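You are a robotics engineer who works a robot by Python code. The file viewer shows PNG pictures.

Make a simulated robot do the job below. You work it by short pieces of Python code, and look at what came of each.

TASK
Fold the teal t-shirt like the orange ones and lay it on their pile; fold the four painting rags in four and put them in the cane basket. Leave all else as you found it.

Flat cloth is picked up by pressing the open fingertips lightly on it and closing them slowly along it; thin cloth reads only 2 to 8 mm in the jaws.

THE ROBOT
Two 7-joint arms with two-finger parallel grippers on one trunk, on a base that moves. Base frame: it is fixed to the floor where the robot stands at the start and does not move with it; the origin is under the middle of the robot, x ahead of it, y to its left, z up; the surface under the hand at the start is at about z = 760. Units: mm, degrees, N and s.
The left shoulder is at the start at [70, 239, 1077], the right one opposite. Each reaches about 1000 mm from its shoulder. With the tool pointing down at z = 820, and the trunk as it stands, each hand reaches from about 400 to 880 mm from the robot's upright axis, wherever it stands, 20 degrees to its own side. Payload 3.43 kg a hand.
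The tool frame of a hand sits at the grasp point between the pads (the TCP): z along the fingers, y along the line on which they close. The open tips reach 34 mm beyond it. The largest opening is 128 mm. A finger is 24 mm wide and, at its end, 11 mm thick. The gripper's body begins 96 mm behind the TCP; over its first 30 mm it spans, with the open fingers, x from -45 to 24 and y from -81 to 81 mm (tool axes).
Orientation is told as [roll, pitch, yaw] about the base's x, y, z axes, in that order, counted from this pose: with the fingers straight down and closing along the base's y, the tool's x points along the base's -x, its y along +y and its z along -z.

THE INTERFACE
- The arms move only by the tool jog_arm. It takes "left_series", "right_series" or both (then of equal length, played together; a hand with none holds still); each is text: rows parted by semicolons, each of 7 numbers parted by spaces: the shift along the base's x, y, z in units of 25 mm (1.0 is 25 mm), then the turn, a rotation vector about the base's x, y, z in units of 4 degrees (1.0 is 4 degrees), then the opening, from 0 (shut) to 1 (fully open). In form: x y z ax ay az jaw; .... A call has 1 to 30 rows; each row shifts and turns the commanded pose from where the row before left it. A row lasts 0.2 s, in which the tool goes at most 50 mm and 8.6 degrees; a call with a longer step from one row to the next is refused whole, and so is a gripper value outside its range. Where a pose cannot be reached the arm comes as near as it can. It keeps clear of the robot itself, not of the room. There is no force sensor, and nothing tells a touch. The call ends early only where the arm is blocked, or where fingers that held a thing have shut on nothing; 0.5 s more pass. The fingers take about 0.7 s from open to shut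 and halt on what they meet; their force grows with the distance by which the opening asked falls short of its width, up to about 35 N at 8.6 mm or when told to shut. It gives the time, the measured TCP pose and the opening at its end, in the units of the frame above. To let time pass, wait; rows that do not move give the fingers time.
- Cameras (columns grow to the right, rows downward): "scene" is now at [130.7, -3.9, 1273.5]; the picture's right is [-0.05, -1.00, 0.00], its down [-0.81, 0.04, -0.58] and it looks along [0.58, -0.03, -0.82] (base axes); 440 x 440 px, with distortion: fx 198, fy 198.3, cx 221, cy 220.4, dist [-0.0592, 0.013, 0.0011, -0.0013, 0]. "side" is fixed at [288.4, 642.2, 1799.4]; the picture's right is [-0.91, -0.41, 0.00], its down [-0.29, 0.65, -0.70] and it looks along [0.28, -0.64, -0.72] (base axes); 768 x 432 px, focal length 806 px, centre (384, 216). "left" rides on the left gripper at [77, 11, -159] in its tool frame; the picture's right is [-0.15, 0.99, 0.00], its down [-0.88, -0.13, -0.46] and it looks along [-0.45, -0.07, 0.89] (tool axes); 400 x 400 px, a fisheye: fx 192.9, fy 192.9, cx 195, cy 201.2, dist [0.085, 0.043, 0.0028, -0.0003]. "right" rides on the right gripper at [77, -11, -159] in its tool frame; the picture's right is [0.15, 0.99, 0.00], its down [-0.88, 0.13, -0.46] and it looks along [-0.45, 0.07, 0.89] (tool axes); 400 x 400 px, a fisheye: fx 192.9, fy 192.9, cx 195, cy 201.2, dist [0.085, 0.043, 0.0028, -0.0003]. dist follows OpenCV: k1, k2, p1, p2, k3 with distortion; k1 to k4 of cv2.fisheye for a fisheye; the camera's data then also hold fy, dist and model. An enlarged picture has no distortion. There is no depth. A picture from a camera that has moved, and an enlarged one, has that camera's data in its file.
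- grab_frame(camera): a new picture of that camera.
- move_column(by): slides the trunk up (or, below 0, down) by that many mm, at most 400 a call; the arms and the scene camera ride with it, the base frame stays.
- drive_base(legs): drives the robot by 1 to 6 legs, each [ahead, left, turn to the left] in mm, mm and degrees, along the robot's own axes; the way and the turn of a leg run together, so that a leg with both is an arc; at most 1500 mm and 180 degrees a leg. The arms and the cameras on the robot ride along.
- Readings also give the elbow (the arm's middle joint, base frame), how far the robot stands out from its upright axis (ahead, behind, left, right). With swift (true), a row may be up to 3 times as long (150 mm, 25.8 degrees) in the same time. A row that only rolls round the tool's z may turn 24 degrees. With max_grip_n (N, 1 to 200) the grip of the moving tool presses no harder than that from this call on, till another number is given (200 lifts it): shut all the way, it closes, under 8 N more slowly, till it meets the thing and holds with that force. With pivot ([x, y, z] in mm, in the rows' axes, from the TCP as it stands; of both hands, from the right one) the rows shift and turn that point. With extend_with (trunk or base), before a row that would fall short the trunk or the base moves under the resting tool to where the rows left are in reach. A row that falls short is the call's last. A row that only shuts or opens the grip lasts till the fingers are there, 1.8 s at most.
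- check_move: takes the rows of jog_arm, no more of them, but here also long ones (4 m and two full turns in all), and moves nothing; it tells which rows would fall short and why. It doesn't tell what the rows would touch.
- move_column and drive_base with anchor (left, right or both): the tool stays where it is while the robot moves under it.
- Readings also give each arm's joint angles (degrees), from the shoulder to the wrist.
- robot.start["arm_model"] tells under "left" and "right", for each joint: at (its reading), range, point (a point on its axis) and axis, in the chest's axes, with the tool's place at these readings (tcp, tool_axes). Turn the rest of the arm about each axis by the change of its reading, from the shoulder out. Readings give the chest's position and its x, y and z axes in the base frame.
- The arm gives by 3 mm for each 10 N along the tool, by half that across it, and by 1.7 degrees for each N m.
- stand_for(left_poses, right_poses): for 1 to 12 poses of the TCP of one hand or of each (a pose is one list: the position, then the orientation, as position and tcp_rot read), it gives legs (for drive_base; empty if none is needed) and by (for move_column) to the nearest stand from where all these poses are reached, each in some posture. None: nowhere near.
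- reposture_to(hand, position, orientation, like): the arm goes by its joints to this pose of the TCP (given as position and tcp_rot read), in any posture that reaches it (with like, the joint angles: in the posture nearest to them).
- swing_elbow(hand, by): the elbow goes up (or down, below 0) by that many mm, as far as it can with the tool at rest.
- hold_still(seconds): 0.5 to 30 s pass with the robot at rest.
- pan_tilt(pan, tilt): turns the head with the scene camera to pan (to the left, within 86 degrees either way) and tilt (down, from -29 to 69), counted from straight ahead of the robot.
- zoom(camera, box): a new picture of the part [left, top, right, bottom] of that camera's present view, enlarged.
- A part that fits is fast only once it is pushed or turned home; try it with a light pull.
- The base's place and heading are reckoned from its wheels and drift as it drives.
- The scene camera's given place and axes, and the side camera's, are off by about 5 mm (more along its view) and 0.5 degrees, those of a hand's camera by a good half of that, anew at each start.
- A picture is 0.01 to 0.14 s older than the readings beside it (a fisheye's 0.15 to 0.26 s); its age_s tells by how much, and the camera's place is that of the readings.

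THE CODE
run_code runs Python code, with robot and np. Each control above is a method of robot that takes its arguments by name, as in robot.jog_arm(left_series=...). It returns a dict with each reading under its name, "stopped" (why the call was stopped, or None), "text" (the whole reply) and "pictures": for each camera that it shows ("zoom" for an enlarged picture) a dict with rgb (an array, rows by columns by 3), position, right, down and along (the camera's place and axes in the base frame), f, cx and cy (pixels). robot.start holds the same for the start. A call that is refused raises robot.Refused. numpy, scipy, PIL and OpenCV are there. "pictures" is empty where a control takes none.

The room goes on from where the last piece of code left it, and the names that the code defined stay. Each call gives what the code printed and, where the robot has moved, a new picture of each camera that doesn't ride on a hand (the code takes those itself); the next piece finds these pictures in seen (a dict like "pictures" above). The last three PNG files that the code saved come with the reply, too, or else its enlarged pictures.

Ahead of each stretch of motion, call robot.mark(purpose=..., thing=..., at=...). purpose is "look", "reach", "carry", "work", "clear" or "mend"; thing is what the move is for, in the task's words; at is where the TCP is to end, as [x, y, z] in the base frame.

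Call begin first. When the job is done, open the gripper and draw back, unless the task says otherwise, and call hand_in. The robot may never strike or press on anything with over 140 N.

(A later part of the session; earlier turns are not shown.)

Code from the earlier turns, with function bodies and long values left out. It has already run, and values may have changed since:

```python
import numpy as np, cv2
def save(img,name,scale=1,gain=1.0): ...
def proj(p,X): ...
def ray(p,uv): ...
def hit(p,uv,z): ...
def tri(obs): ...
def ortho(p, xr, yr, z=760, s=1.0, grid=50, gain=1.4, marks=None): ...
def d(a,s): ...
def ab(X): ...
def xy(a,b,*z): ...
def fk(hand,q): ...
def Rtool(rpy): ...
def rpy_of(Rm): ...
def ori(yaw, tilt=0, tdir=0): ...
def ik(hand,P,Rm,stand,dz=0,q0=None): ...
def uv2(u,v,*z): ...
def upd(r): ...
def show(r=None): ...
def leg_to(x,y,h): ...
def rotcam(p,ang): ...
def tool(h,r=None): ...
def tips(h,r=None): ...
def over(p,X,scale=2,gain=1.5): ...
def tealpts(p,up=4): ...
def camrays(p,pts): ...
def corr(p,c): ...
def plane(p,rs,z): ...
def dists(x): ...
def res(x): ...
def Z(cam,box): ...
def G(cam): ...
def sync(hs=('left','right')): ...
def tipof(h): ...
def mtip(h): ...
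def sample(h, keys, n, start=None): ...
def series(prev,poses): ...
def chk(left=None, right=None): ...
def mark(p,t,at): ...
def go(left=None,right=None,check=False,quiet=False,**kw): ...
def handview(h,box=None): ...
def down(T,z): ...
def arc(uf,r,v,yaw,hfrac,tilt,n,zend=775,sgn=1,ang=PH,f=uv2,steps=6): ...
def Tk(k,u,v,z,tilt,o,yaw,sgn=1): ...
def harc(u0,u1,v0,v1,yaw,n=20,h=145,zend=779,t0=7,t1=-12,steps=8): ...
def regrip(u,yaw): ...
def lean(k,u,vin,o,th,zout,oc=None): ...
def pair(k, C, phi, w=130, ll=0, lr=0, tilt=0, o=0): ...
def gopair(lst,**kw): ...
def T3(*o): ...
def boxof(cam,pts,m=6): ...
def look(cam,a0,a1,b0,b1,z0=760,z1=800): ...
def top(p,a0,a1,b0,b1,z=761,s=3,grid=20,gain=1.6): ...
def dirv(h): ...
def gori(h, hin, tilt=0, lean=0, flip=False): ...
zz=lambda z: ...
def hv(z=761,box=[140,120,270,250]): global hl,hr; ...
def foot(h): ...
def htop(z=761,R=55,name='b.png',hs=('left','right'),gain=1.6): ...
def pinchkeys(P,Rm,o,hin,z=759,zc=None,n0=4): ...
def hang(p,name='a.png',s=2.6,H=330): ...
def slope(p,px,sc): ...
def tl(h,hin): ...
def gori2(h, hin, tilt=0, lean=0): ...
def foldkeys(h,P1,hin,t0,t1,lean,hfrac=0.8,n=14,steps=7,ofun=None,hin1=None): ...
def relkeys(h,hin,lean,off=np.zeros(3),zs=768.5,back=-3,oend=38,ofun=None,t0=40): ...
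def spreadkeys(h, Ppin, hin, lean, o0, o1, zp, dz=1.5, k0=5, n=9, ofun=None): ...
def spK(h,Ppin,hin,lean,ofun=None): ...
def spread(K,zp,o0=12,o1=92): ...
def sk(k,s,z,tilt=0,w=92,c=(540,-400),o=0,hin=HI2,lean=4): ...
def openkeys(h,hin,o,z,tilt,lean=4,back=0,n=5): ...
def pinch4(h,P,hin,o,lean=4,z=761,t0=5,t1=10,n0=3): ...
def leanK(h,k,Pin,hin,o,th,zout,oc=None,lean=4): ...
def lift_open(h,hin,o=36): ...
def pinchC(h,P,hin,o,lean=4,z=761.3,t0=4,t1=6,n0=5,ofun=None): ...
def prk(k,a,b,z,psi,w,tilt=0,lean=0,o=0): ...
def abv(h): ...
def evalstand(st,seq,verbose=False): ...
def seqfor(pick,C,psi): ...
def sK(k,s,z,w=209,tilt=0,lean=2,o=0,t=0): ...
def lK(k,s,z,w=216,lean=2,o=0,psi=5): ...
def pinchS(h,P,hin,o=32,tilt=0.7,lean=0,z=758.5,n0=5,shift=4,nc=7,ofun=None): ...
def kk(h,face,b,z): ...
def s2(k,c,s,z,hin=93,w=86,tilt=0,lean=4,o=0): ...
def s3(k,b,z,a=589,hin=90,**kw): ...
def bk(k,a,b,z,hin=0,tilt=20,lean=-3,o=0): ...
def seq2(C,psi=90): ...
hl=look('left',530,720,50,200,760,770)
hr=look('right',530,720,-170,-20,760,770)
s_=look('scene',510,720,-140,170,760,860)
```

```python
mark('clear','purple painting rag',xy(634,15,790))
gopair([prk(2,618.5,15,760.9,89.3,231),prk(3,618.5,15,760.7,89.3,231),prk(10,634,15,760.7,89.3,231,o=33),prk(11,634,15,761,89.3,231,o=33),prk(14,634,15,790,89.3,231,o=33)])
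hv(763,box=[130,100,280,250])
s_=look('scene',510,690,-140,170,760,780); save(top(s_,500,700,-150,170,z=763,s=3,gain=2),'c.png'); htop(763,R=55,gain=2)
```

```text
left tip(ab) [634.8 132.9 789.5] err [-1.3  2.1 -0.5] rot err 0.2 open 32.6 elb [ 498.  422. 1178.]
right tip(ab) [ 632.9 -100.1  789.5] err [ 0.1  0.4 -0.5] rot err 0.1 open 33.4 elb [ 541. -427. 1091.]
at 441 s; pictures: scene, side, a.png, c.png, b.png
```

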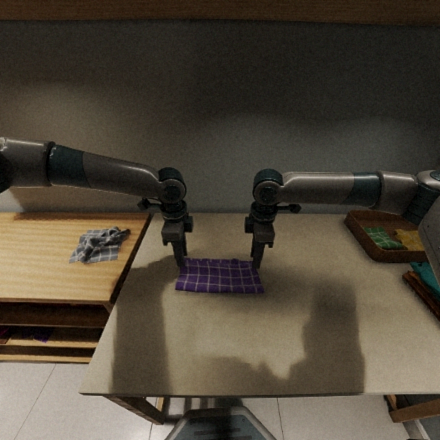

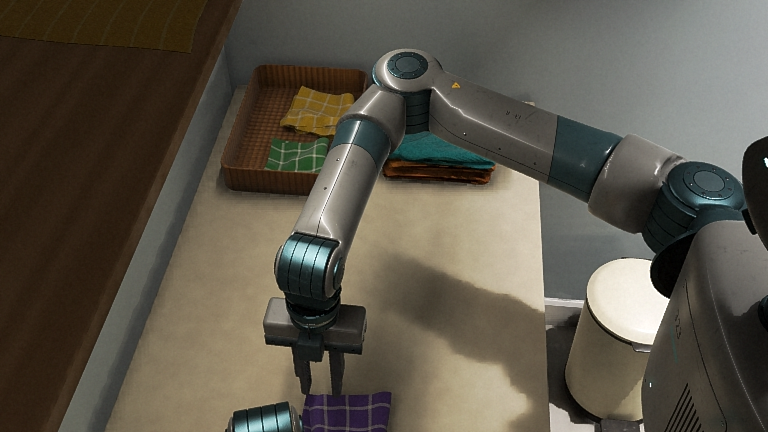

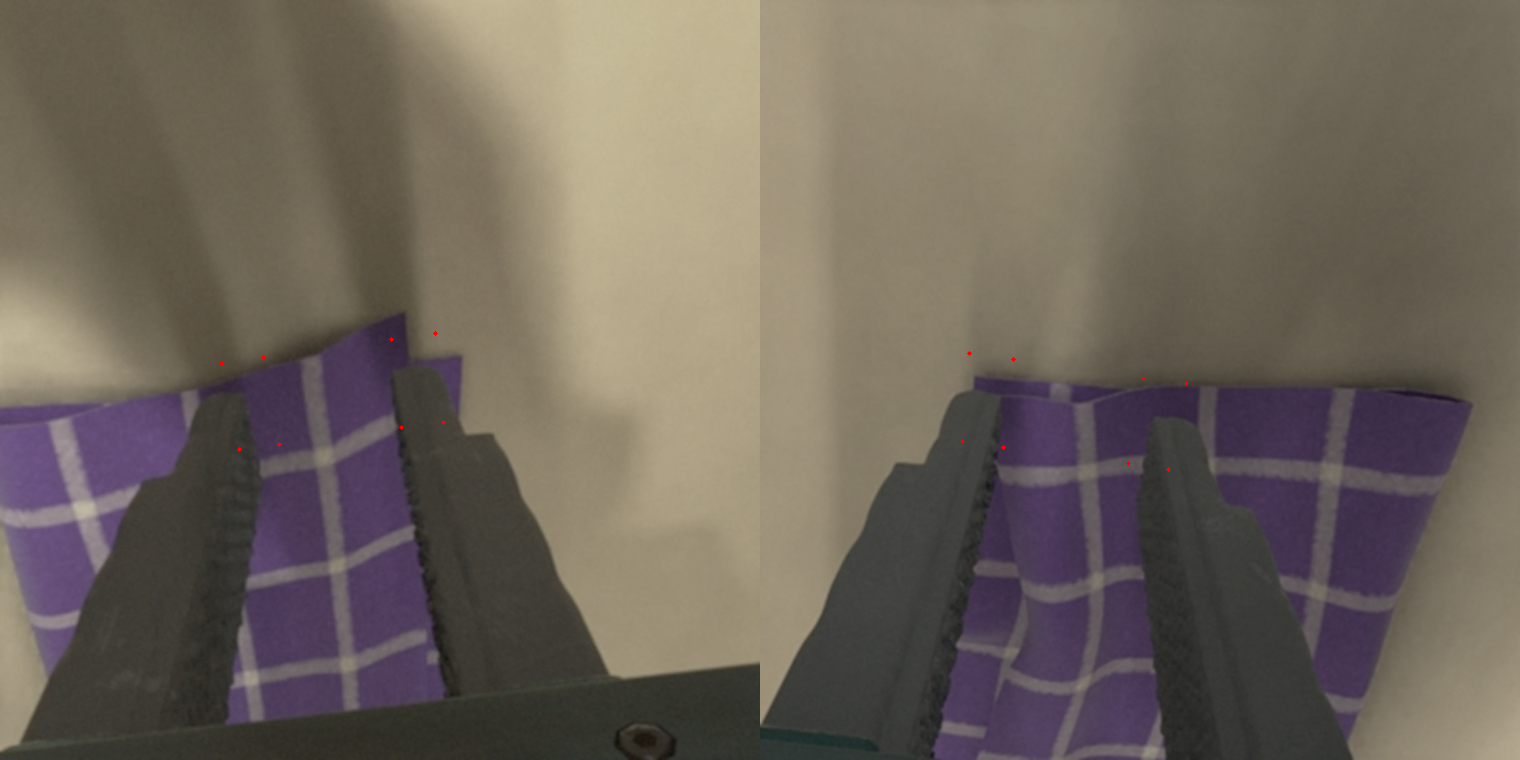

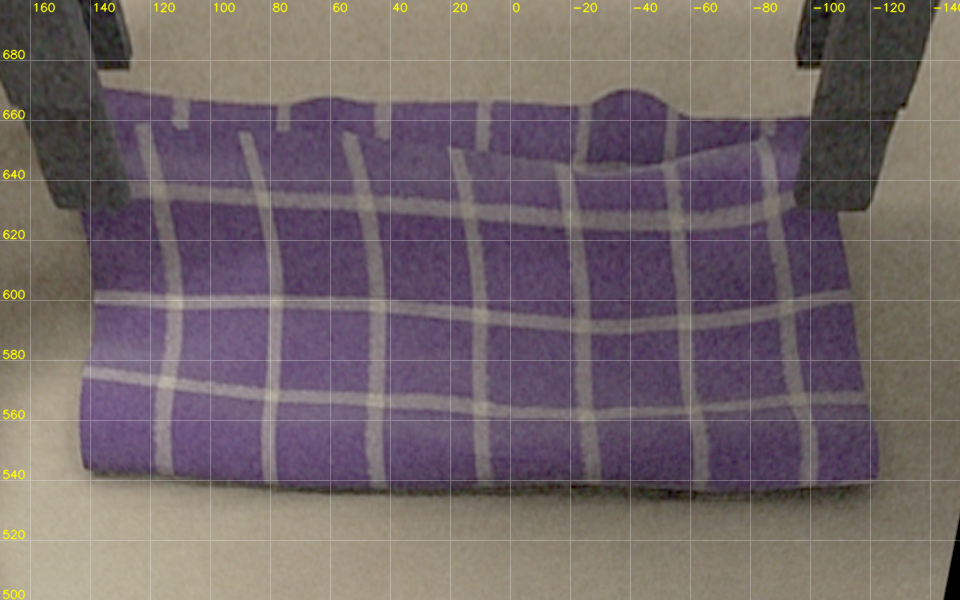

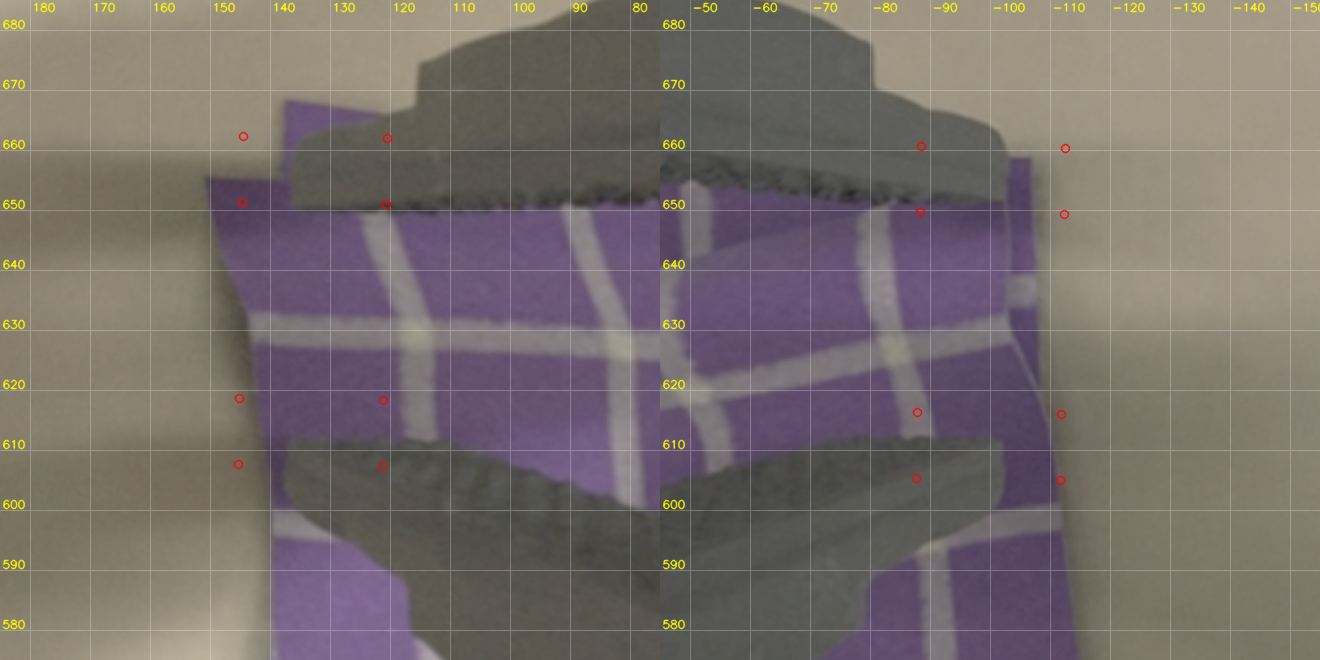

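```python
mark('reach','purple painting rag',xy(595,-98,785))
go(left=[(8,xy(660,25,820),gori('left',138,1,2),36),(16,xy(638,-94,785),gori('left',96,2.3,4),36)],
   right=[(8,xy(565,-125,812),gori('right',134,1,2),36),(16,xy(551,-104,785),gori('right',96,2.3,4),36)])
hv(762); htop(762,R=50,gain=2)
```

```text
left tip(ab) [637.7 -92.4 784.8] err [-0.8  1.4 -0.2] rot err 0.3 open 35.6 elb [ 548.  216. 1123.]
right tip(ab) [ 551.9 -104.2  784.4] err [ 0.9  0.1 -0.6] rot err 0.2 open 36.4 elb [ 526. -453. 1089.]
at 445 s; pictures: scene, side, a.png, b.png
```

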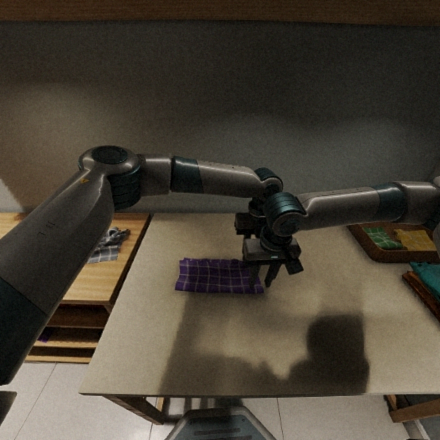

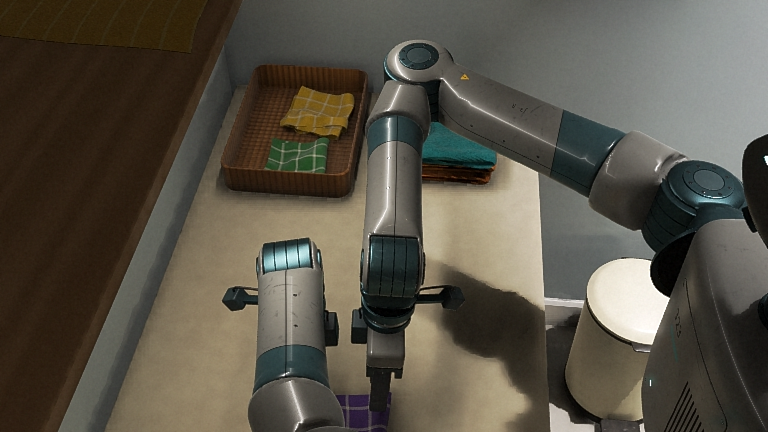

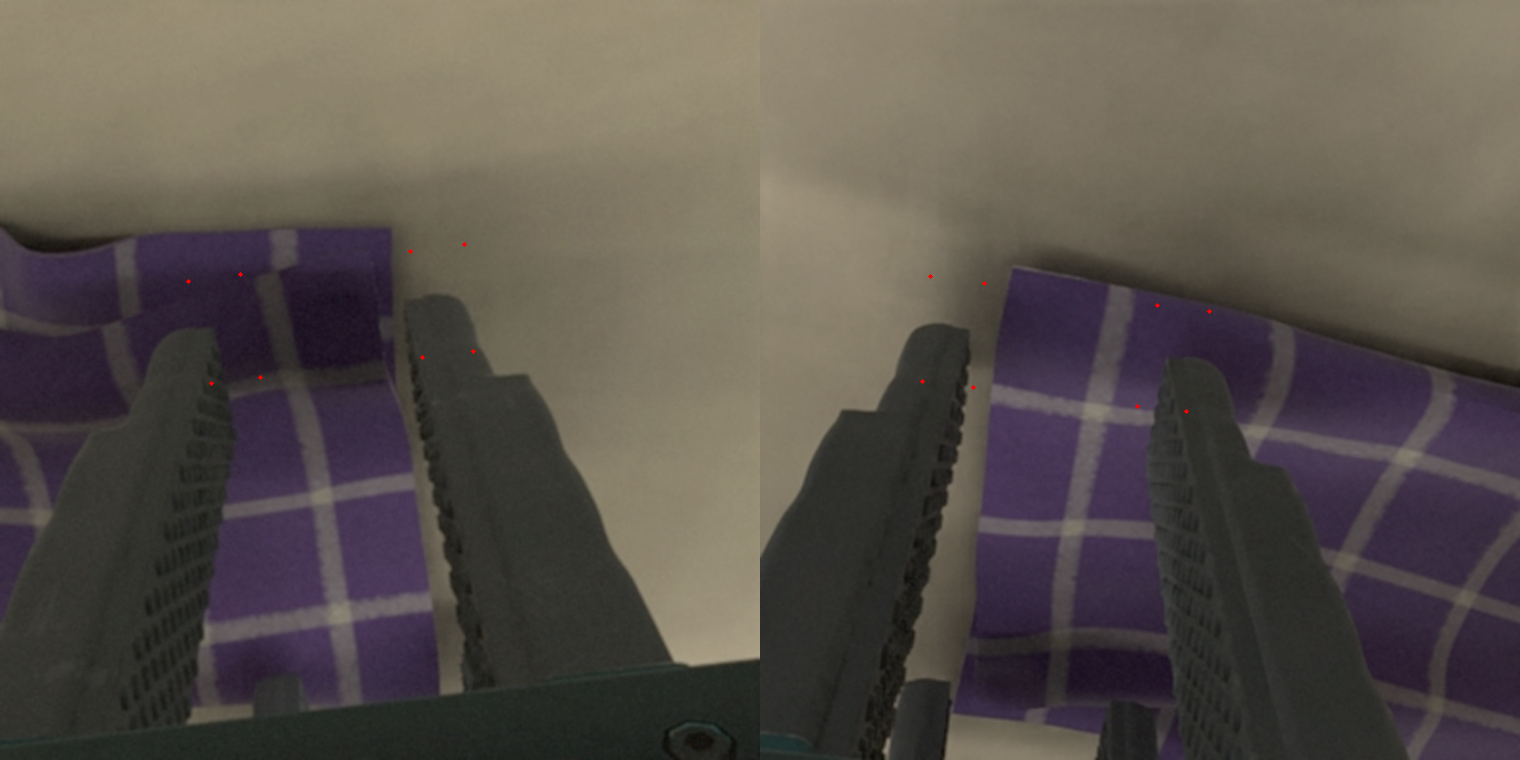

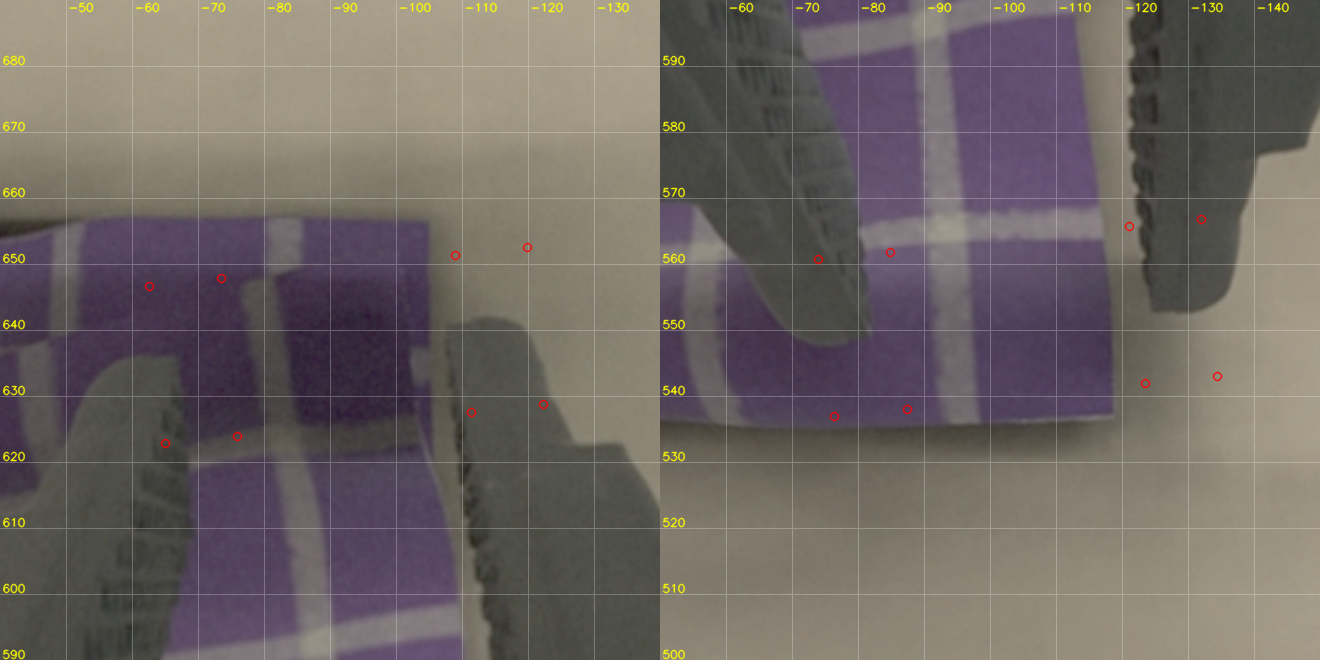

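```python
def pinch2(h,P,hin,o=36,lean=4,z=759.4,t0=2.5,t1=5.5,n0=3,shift=10,ofun=None):
    P=np.array([P[0],P[1],z]); e=dirv(hin); of=ofun or gori
    return [(n0,P+zz(1),of(h,hin,t0,lean),o),(n0+1,P+e*1,None,o),(n0+5,P+e*shift*0.55,of(h,hin,t0+(t1-t0)*0.35,lean),o*0.45),(n0+8,P+e*shift,of(h,hin,t1,lean),0),(n0+9,None,None,0)]
mark('reach','purple painting rag',xy(594,-86,759))
go(left=pinch2('left',xy(636.5,-92.5),95,z=759.3),right=pinch2('right',xy(550.5,-102.5),95,z=759.4))
hv(box=[150,130,250,230])
```

```text
left tip(ab) [635.1 -84.2 762.6] err [ 0.  -1.8  3.3] rot err 0.5 open 8.6 elb [ 549.  207. 1113.]
right tip(ab) [550.5 -94.8 761.7] err [ 1.6 -1.9  2.3] rot err 0.7 open 8.4 elb [ 527. -453. 1069.]
at 448 s; pictures: scene, side, a.png
```

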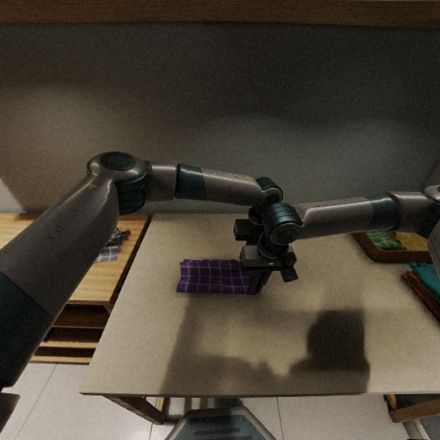

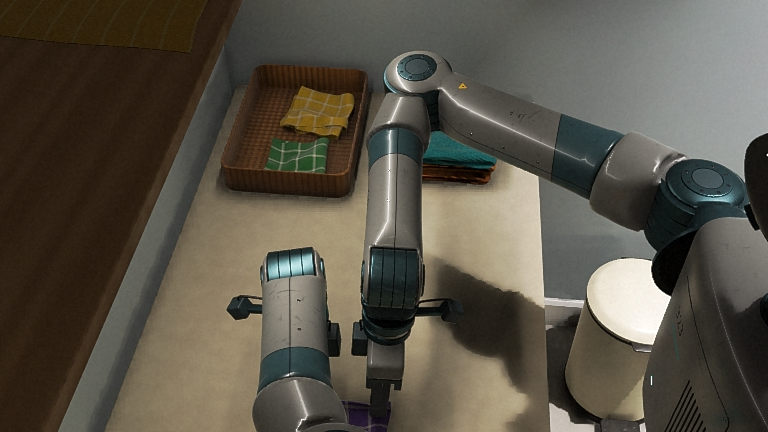

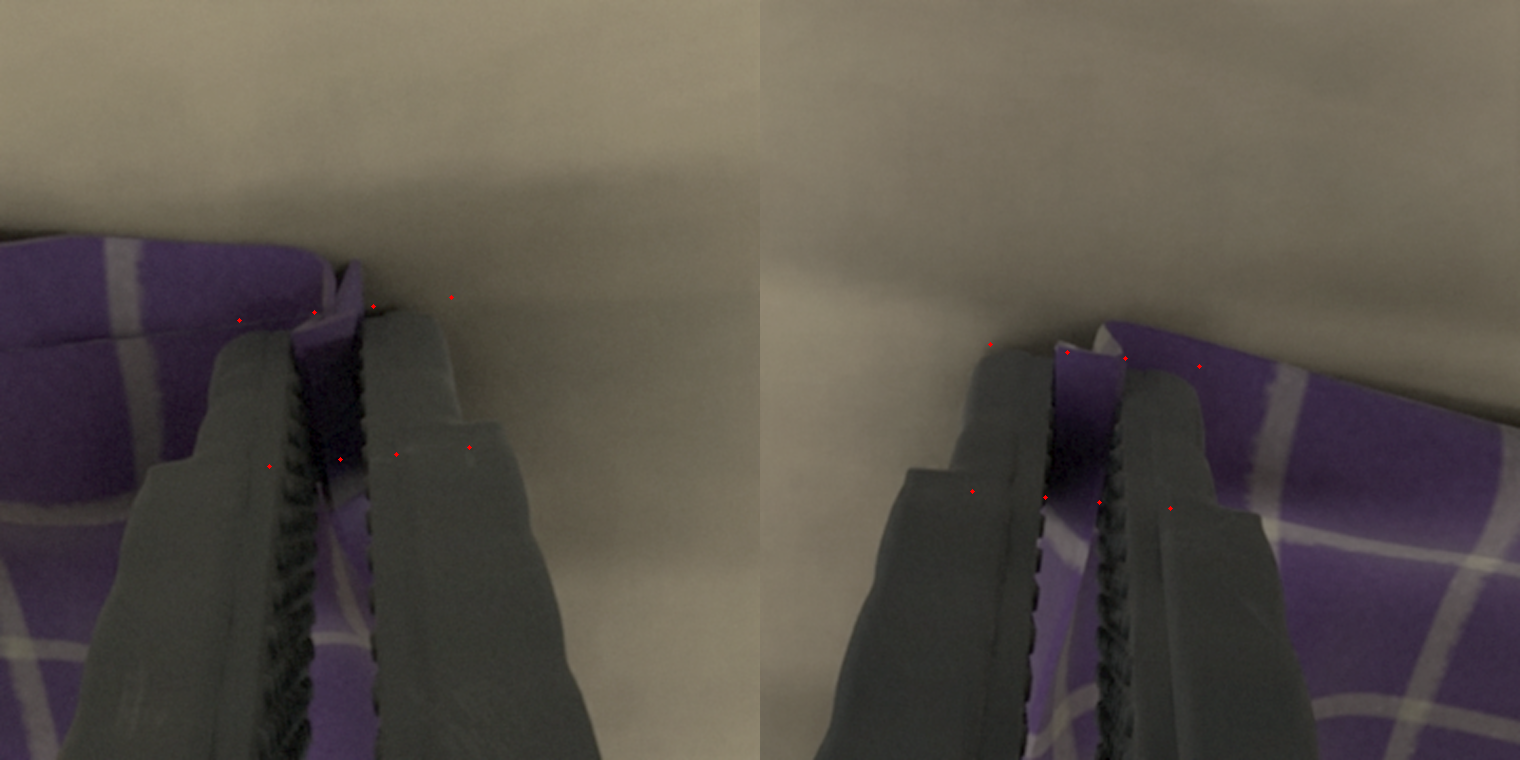

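```python
import linecache
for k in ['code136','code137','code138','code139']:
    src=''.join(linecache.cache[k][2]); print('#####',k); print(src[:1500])
hv(box=[150,130,250,230])
s_=look('scene',510,690,-140,170,760,780); save(top(s_,500,700,-150,170,z=763,s=3,gain=2),'c.png')
show()
```

```text
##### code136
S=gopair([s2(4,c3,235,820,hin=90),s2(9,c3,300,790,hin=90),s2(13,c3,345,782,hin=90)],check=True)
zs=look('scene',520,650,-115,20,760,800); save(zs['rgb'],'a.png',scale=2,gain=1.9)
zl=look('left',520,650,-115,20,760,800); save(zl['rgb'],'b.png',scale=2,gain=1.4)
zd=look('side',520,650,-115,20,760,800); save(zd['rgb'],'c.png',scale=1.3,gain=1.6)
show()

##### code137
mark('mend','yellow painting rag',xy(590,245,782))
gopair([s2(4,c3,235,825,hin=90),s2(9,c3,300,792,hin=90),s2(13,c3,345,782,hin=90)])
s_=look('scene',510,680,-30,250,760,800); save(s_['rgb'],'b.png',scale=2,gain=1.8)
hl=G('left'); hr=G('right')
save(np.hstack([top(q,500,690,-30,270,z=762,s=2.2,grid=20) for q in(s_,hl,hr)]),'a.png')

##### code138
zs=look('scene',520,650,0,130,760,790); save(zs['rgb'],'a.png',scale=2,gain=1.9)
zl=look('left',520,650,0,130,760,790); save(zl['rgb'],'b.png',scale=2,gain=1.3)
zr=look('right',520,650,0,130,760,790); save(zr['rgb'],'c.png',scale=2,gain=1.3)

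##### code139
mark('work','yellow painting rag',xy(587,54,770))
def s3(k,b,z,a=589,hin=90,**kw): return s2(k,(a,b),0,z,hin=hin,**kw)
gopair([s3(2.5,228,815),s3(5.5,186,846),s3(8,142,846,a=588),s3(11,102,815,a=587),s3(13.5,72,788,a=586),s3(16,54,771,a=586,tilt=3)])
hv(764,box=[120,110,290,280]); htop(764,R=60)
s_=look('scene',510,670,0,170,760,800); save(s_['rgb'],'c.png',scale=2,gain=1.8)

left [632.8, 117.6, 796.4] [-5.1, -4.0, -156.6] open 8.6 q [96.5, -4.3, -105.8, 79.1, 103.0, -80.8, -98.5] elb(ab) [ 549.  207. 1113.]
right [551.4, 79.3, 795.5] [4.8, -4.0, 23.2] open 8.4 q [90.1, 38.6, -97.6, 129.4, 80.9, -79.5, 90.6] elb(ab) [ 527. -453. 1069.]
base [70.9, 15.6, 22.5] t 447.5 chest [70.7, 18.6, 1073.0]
at 448 s; pictures: a.png, c.png
```

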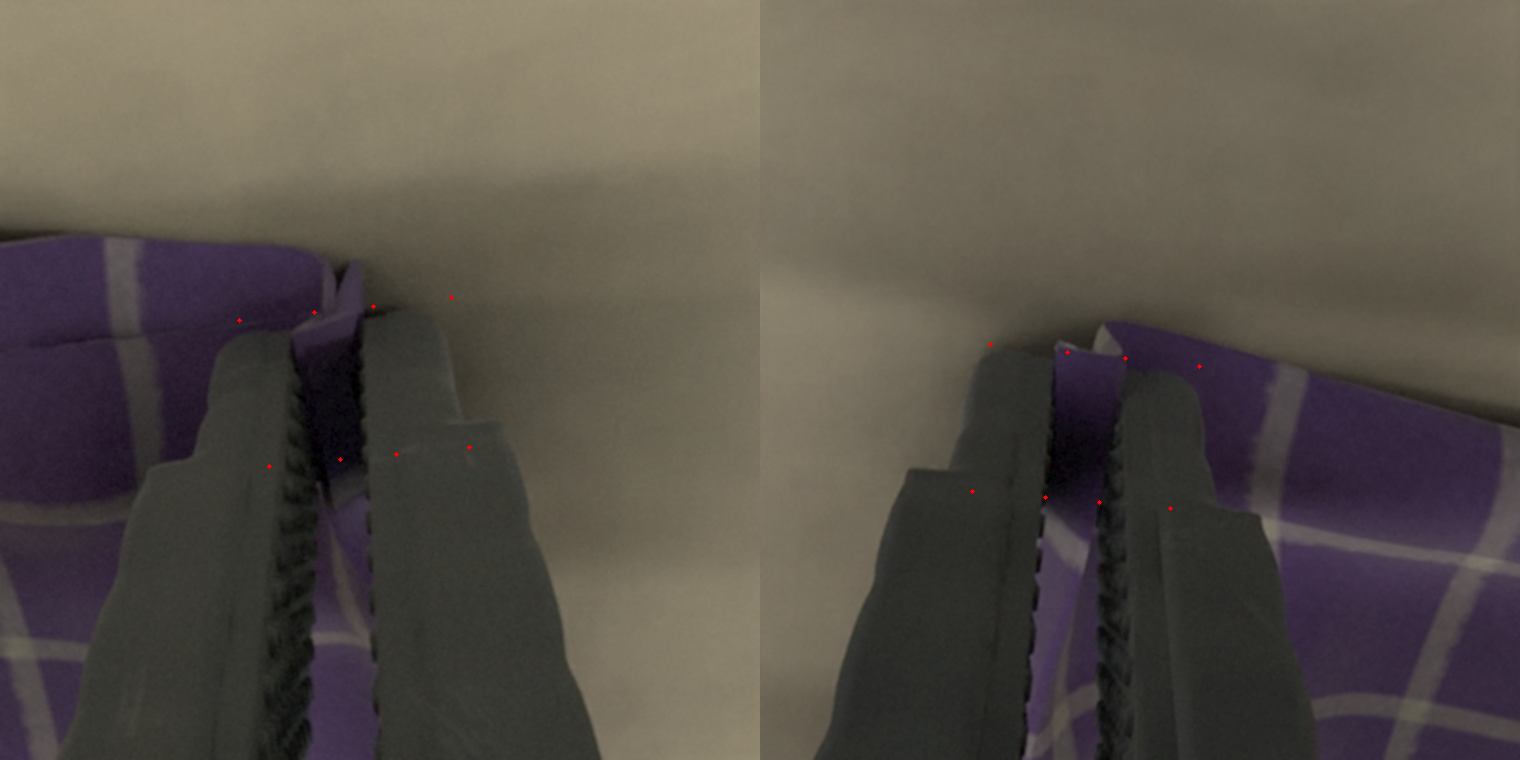

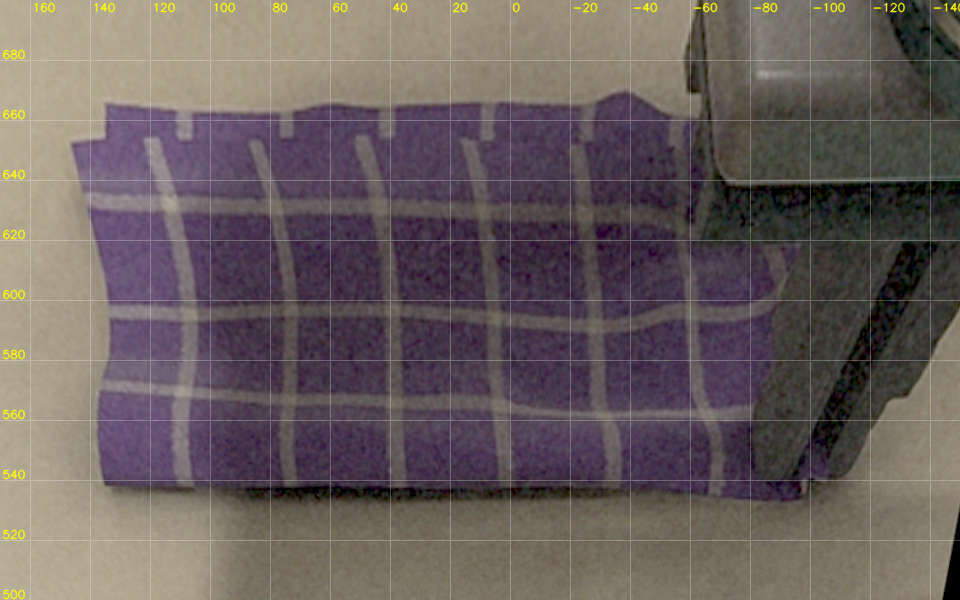

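```python
mark('work','purple painting rag',xy(594,115,771))
print(ab(tipof('left')),ab(tipof('right')))
gopair([s3(2,-86,772,a=593,hin=96,tilt=4.5),s3(6,-55,812,a=593,hin=94,tilt=2)])
hv(764,box=[120,110,290,280])
s_=look('scene',510,690,-140,170,760,820); save(s_['rgb'],'c.png',scale=2,gain=1.9)
```

```text
[635.6 -82.5 759.3] [549.6 -92.5 759.4]
left tip(ab) [635.7 -49.5 812.1] err [-1.   2.3  0.1] rot err 0.4 open 6.7 elb [ 546.  258. 1145.]
right tip(ab) [550.6 -57.7 811.3] err [ 0.4  0.5 -0.7] rot err 0.5 open 8.2 elb [ 550. -405. 1111.]
at 450 s; pictures: scene, side, a.png, c.png
```

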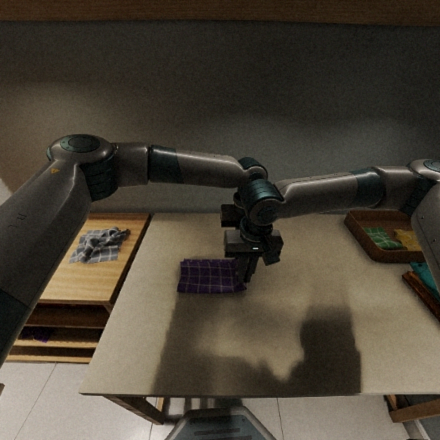

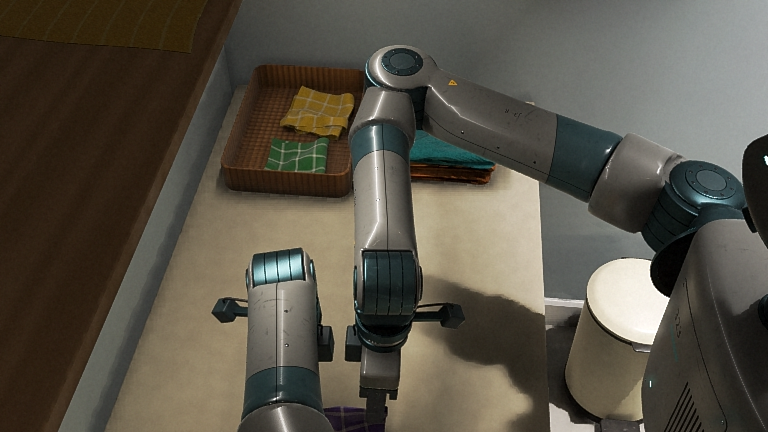

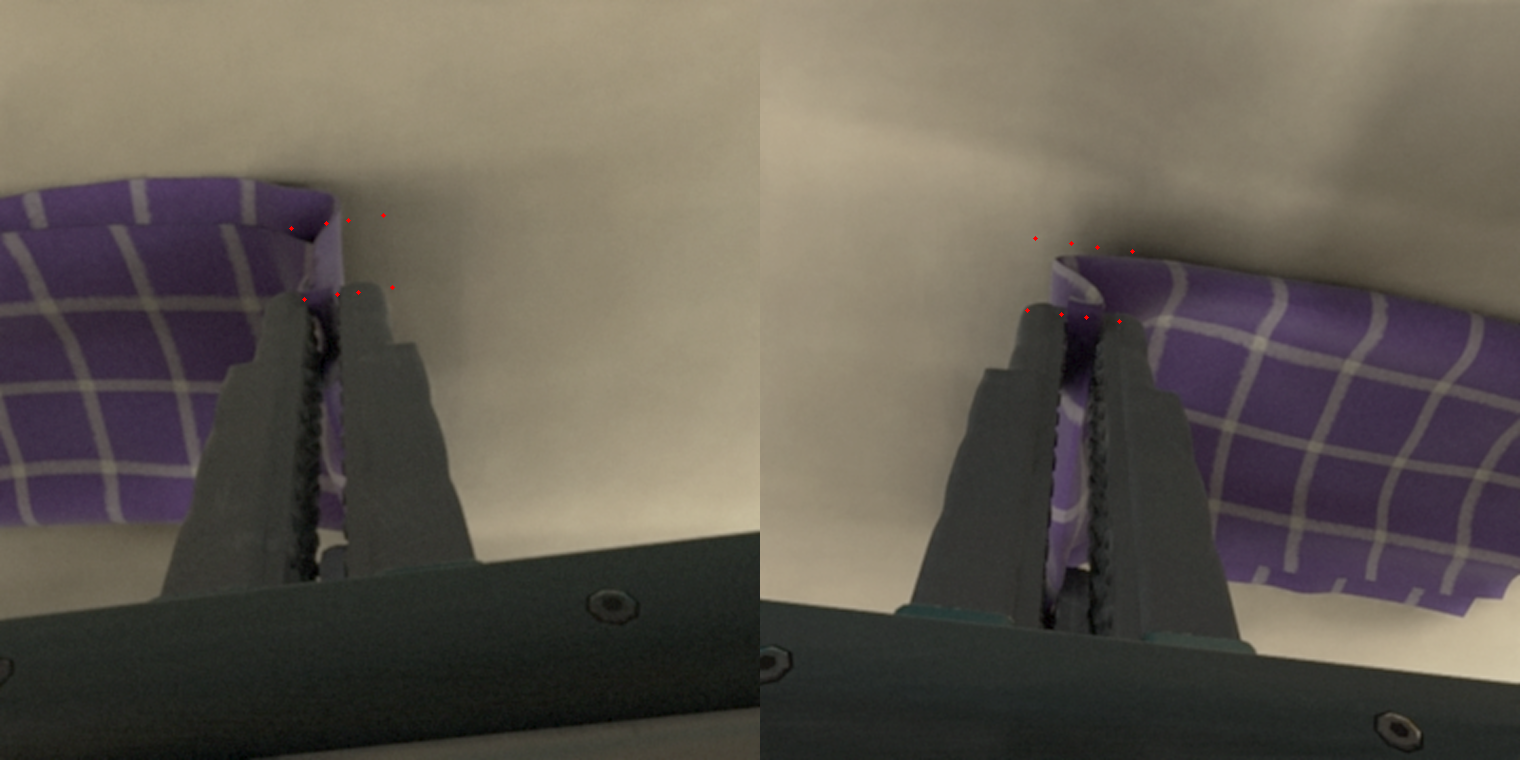

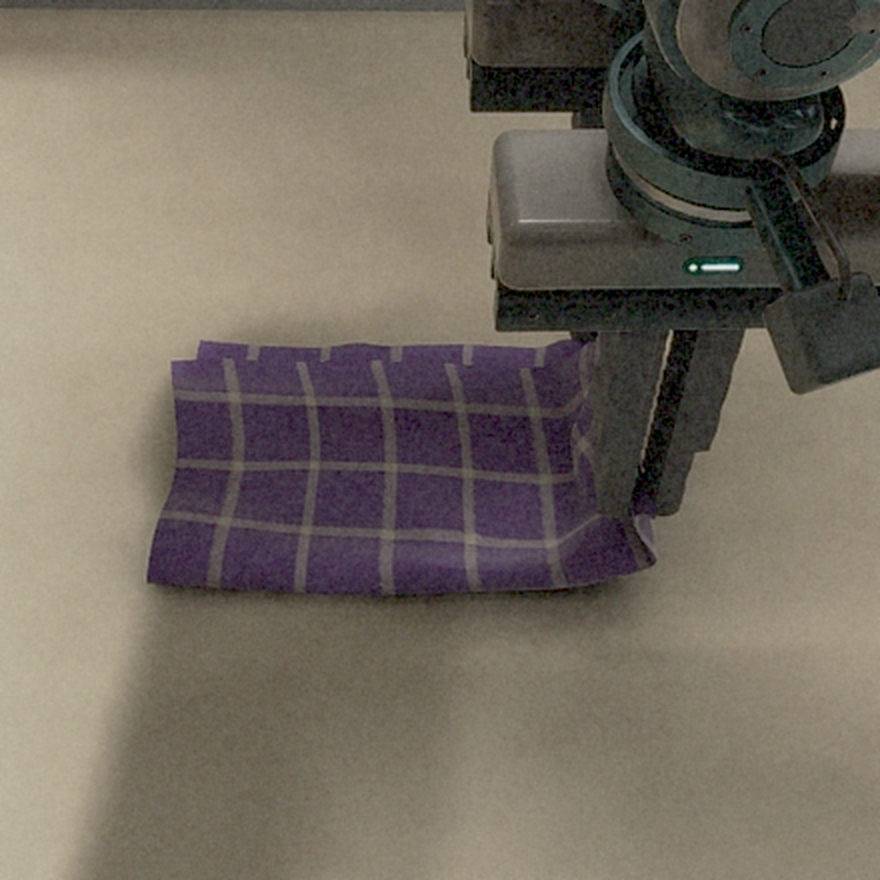

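```python
gopair([s3(3,-20,843,a=593.5,hin=92),s3(6,22,846,a=594,hin=90),s3(9,61,816,a=594,hin=88),s3(11.5,91,789,a=594.5,hin=86.5),s3(14,111,771,a=594.5,hin=86,tilt=-3)])
hv(764,box=[120,110,290,280]); htop(764,R=60,gain=2)
s_=look('scene',510,690,-20,170,760,800); save(s_['rgb'],'c.png',scale=2,gain=1.9)
```

```text
left tip(ab) [637.2 110.3 771.1] err [-0.9  2.1  0.1] rot err 0.2 open 6.7 elb [ 510.  421. 1114.]
right tip(ab) [551.8 115.6 770.9] err [-0.3  1.6 -0.1] rot err 0.2 open 8.2 elb [ 584. -199. 1095.]
at 454 s; pictures: scene, side, a.png, b.png, c.png
```

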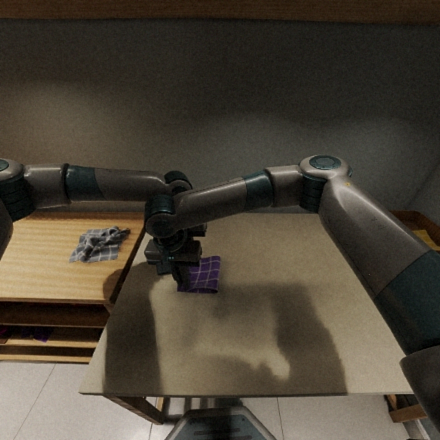

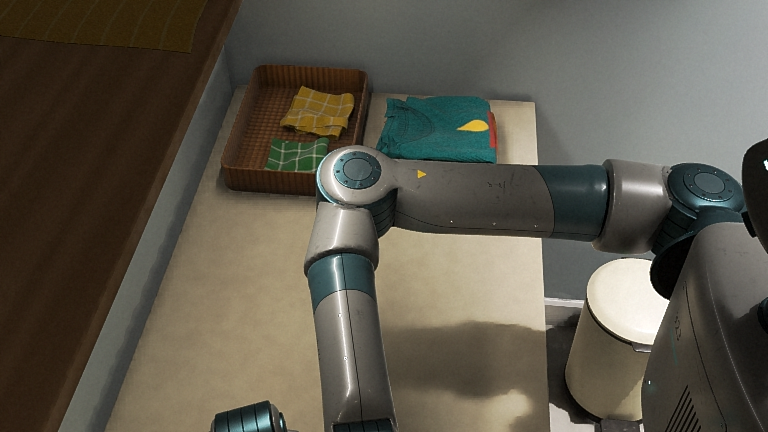

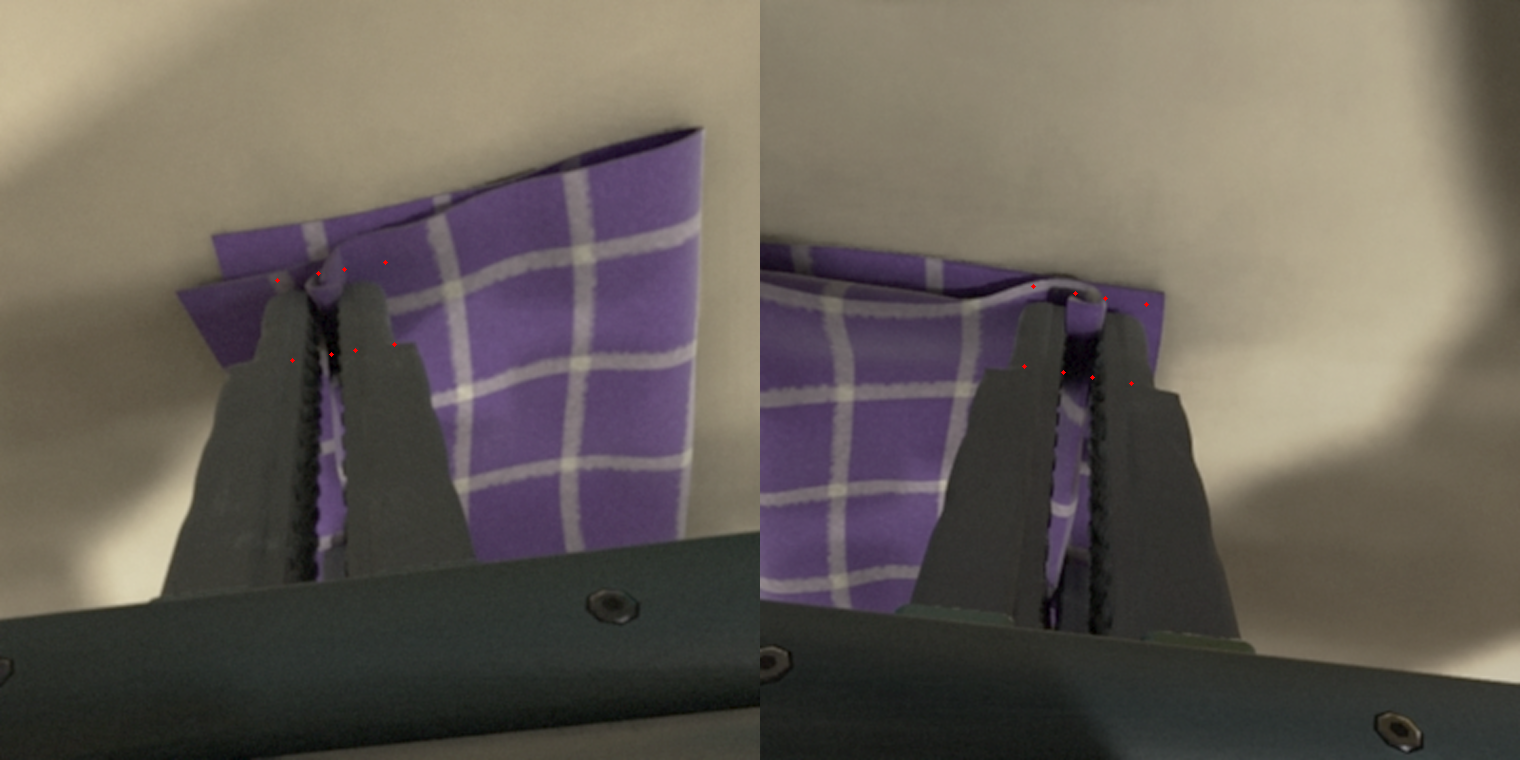

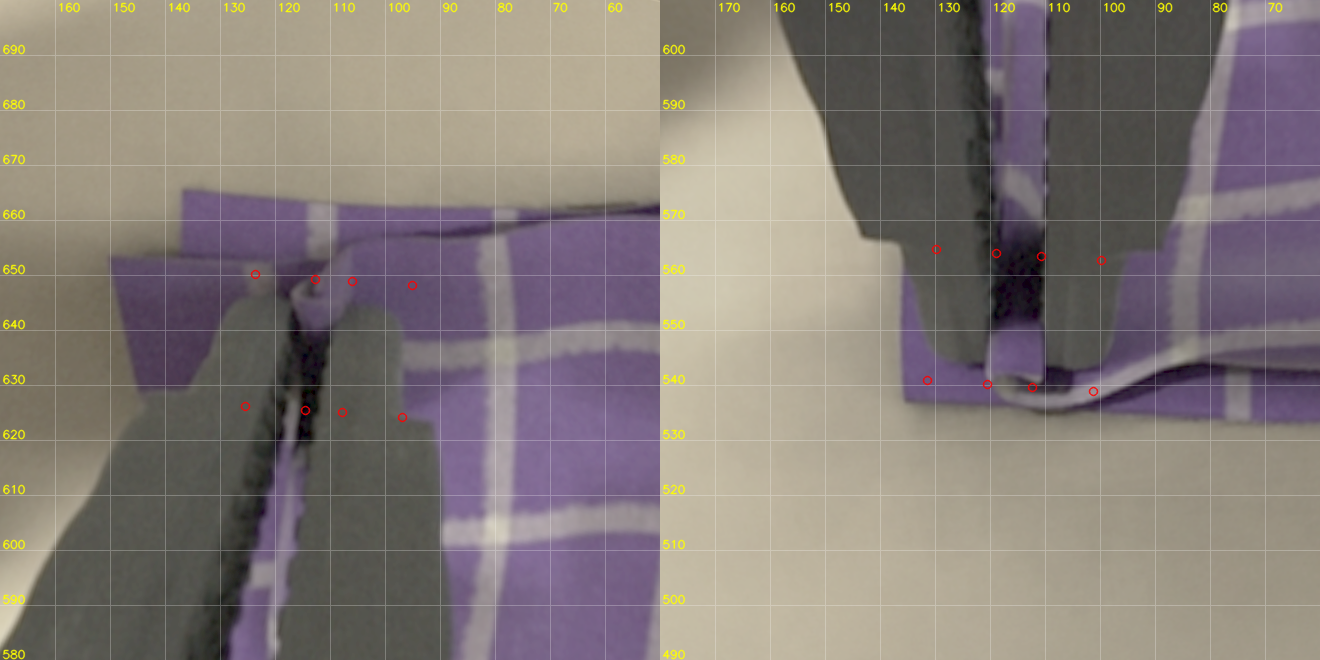

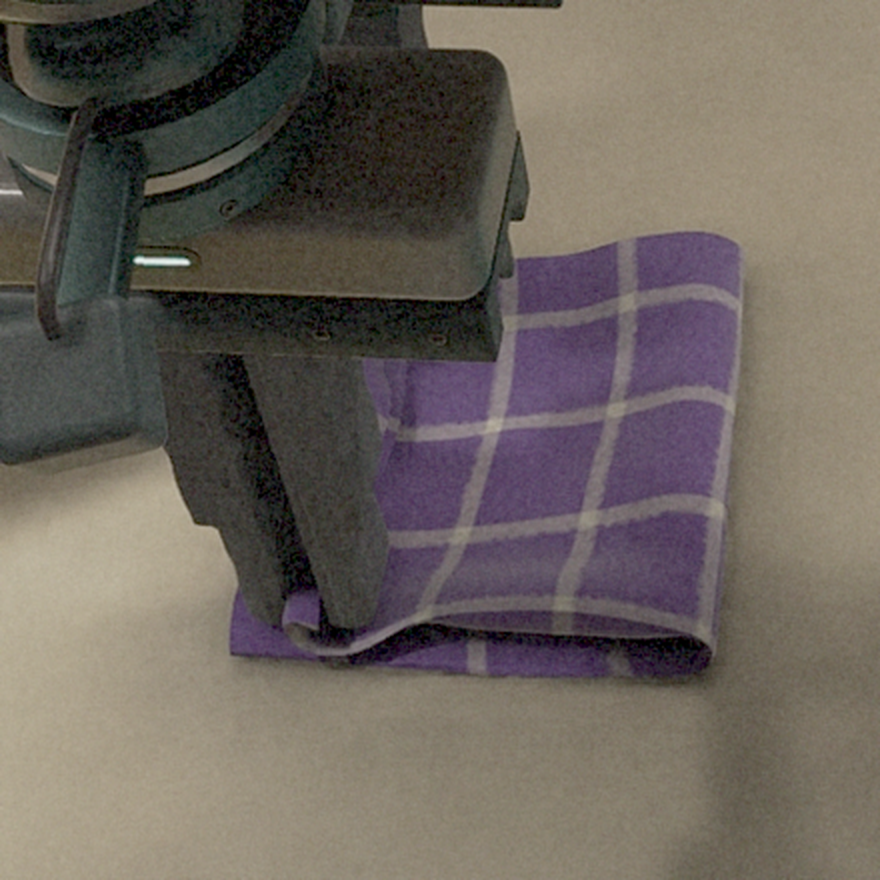

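```python
mark('clear','purple painting rag',xy(594,163,800))
kw=dict(a=594.5,hin=86)
gopair([s3(2,119,773,tilt=-3,**kw),s3(5,133,774,tilt=-1,o=36,lean=3,**kw),s3(10,161,773,tilt=0,o=36,lean=3,**kw),s3(12,163,800,tilt=0,o=36,lean=3,**kw)])
hv(764,box=[90,110,310,290])
s_=look('scene',510,690,-10,170,760,800); save(s_['rgb'],'c.png',scale=2,gain=1.9)
save(np.hstack([top(q,510,690,-10,180,z=766,s=3.2,grid=10,gain=2) for q in(s_,hl,hr)]),'b.png')
```

```text
left tip(ab) [637.  162.3 799.6] err [-1.1  2.1 -0.4] rot err 0.3 open 35.9 elb [ 490.  454. 1135.]
right tip(ab) [551.7 166.5 800.9] err [-0.1  0.5  0.9] rot err 0.5 open 35.8 elb [ 578. -165. 1105.]
at 458 s; pictures: scene, side, a.png, c.png, b.png
```

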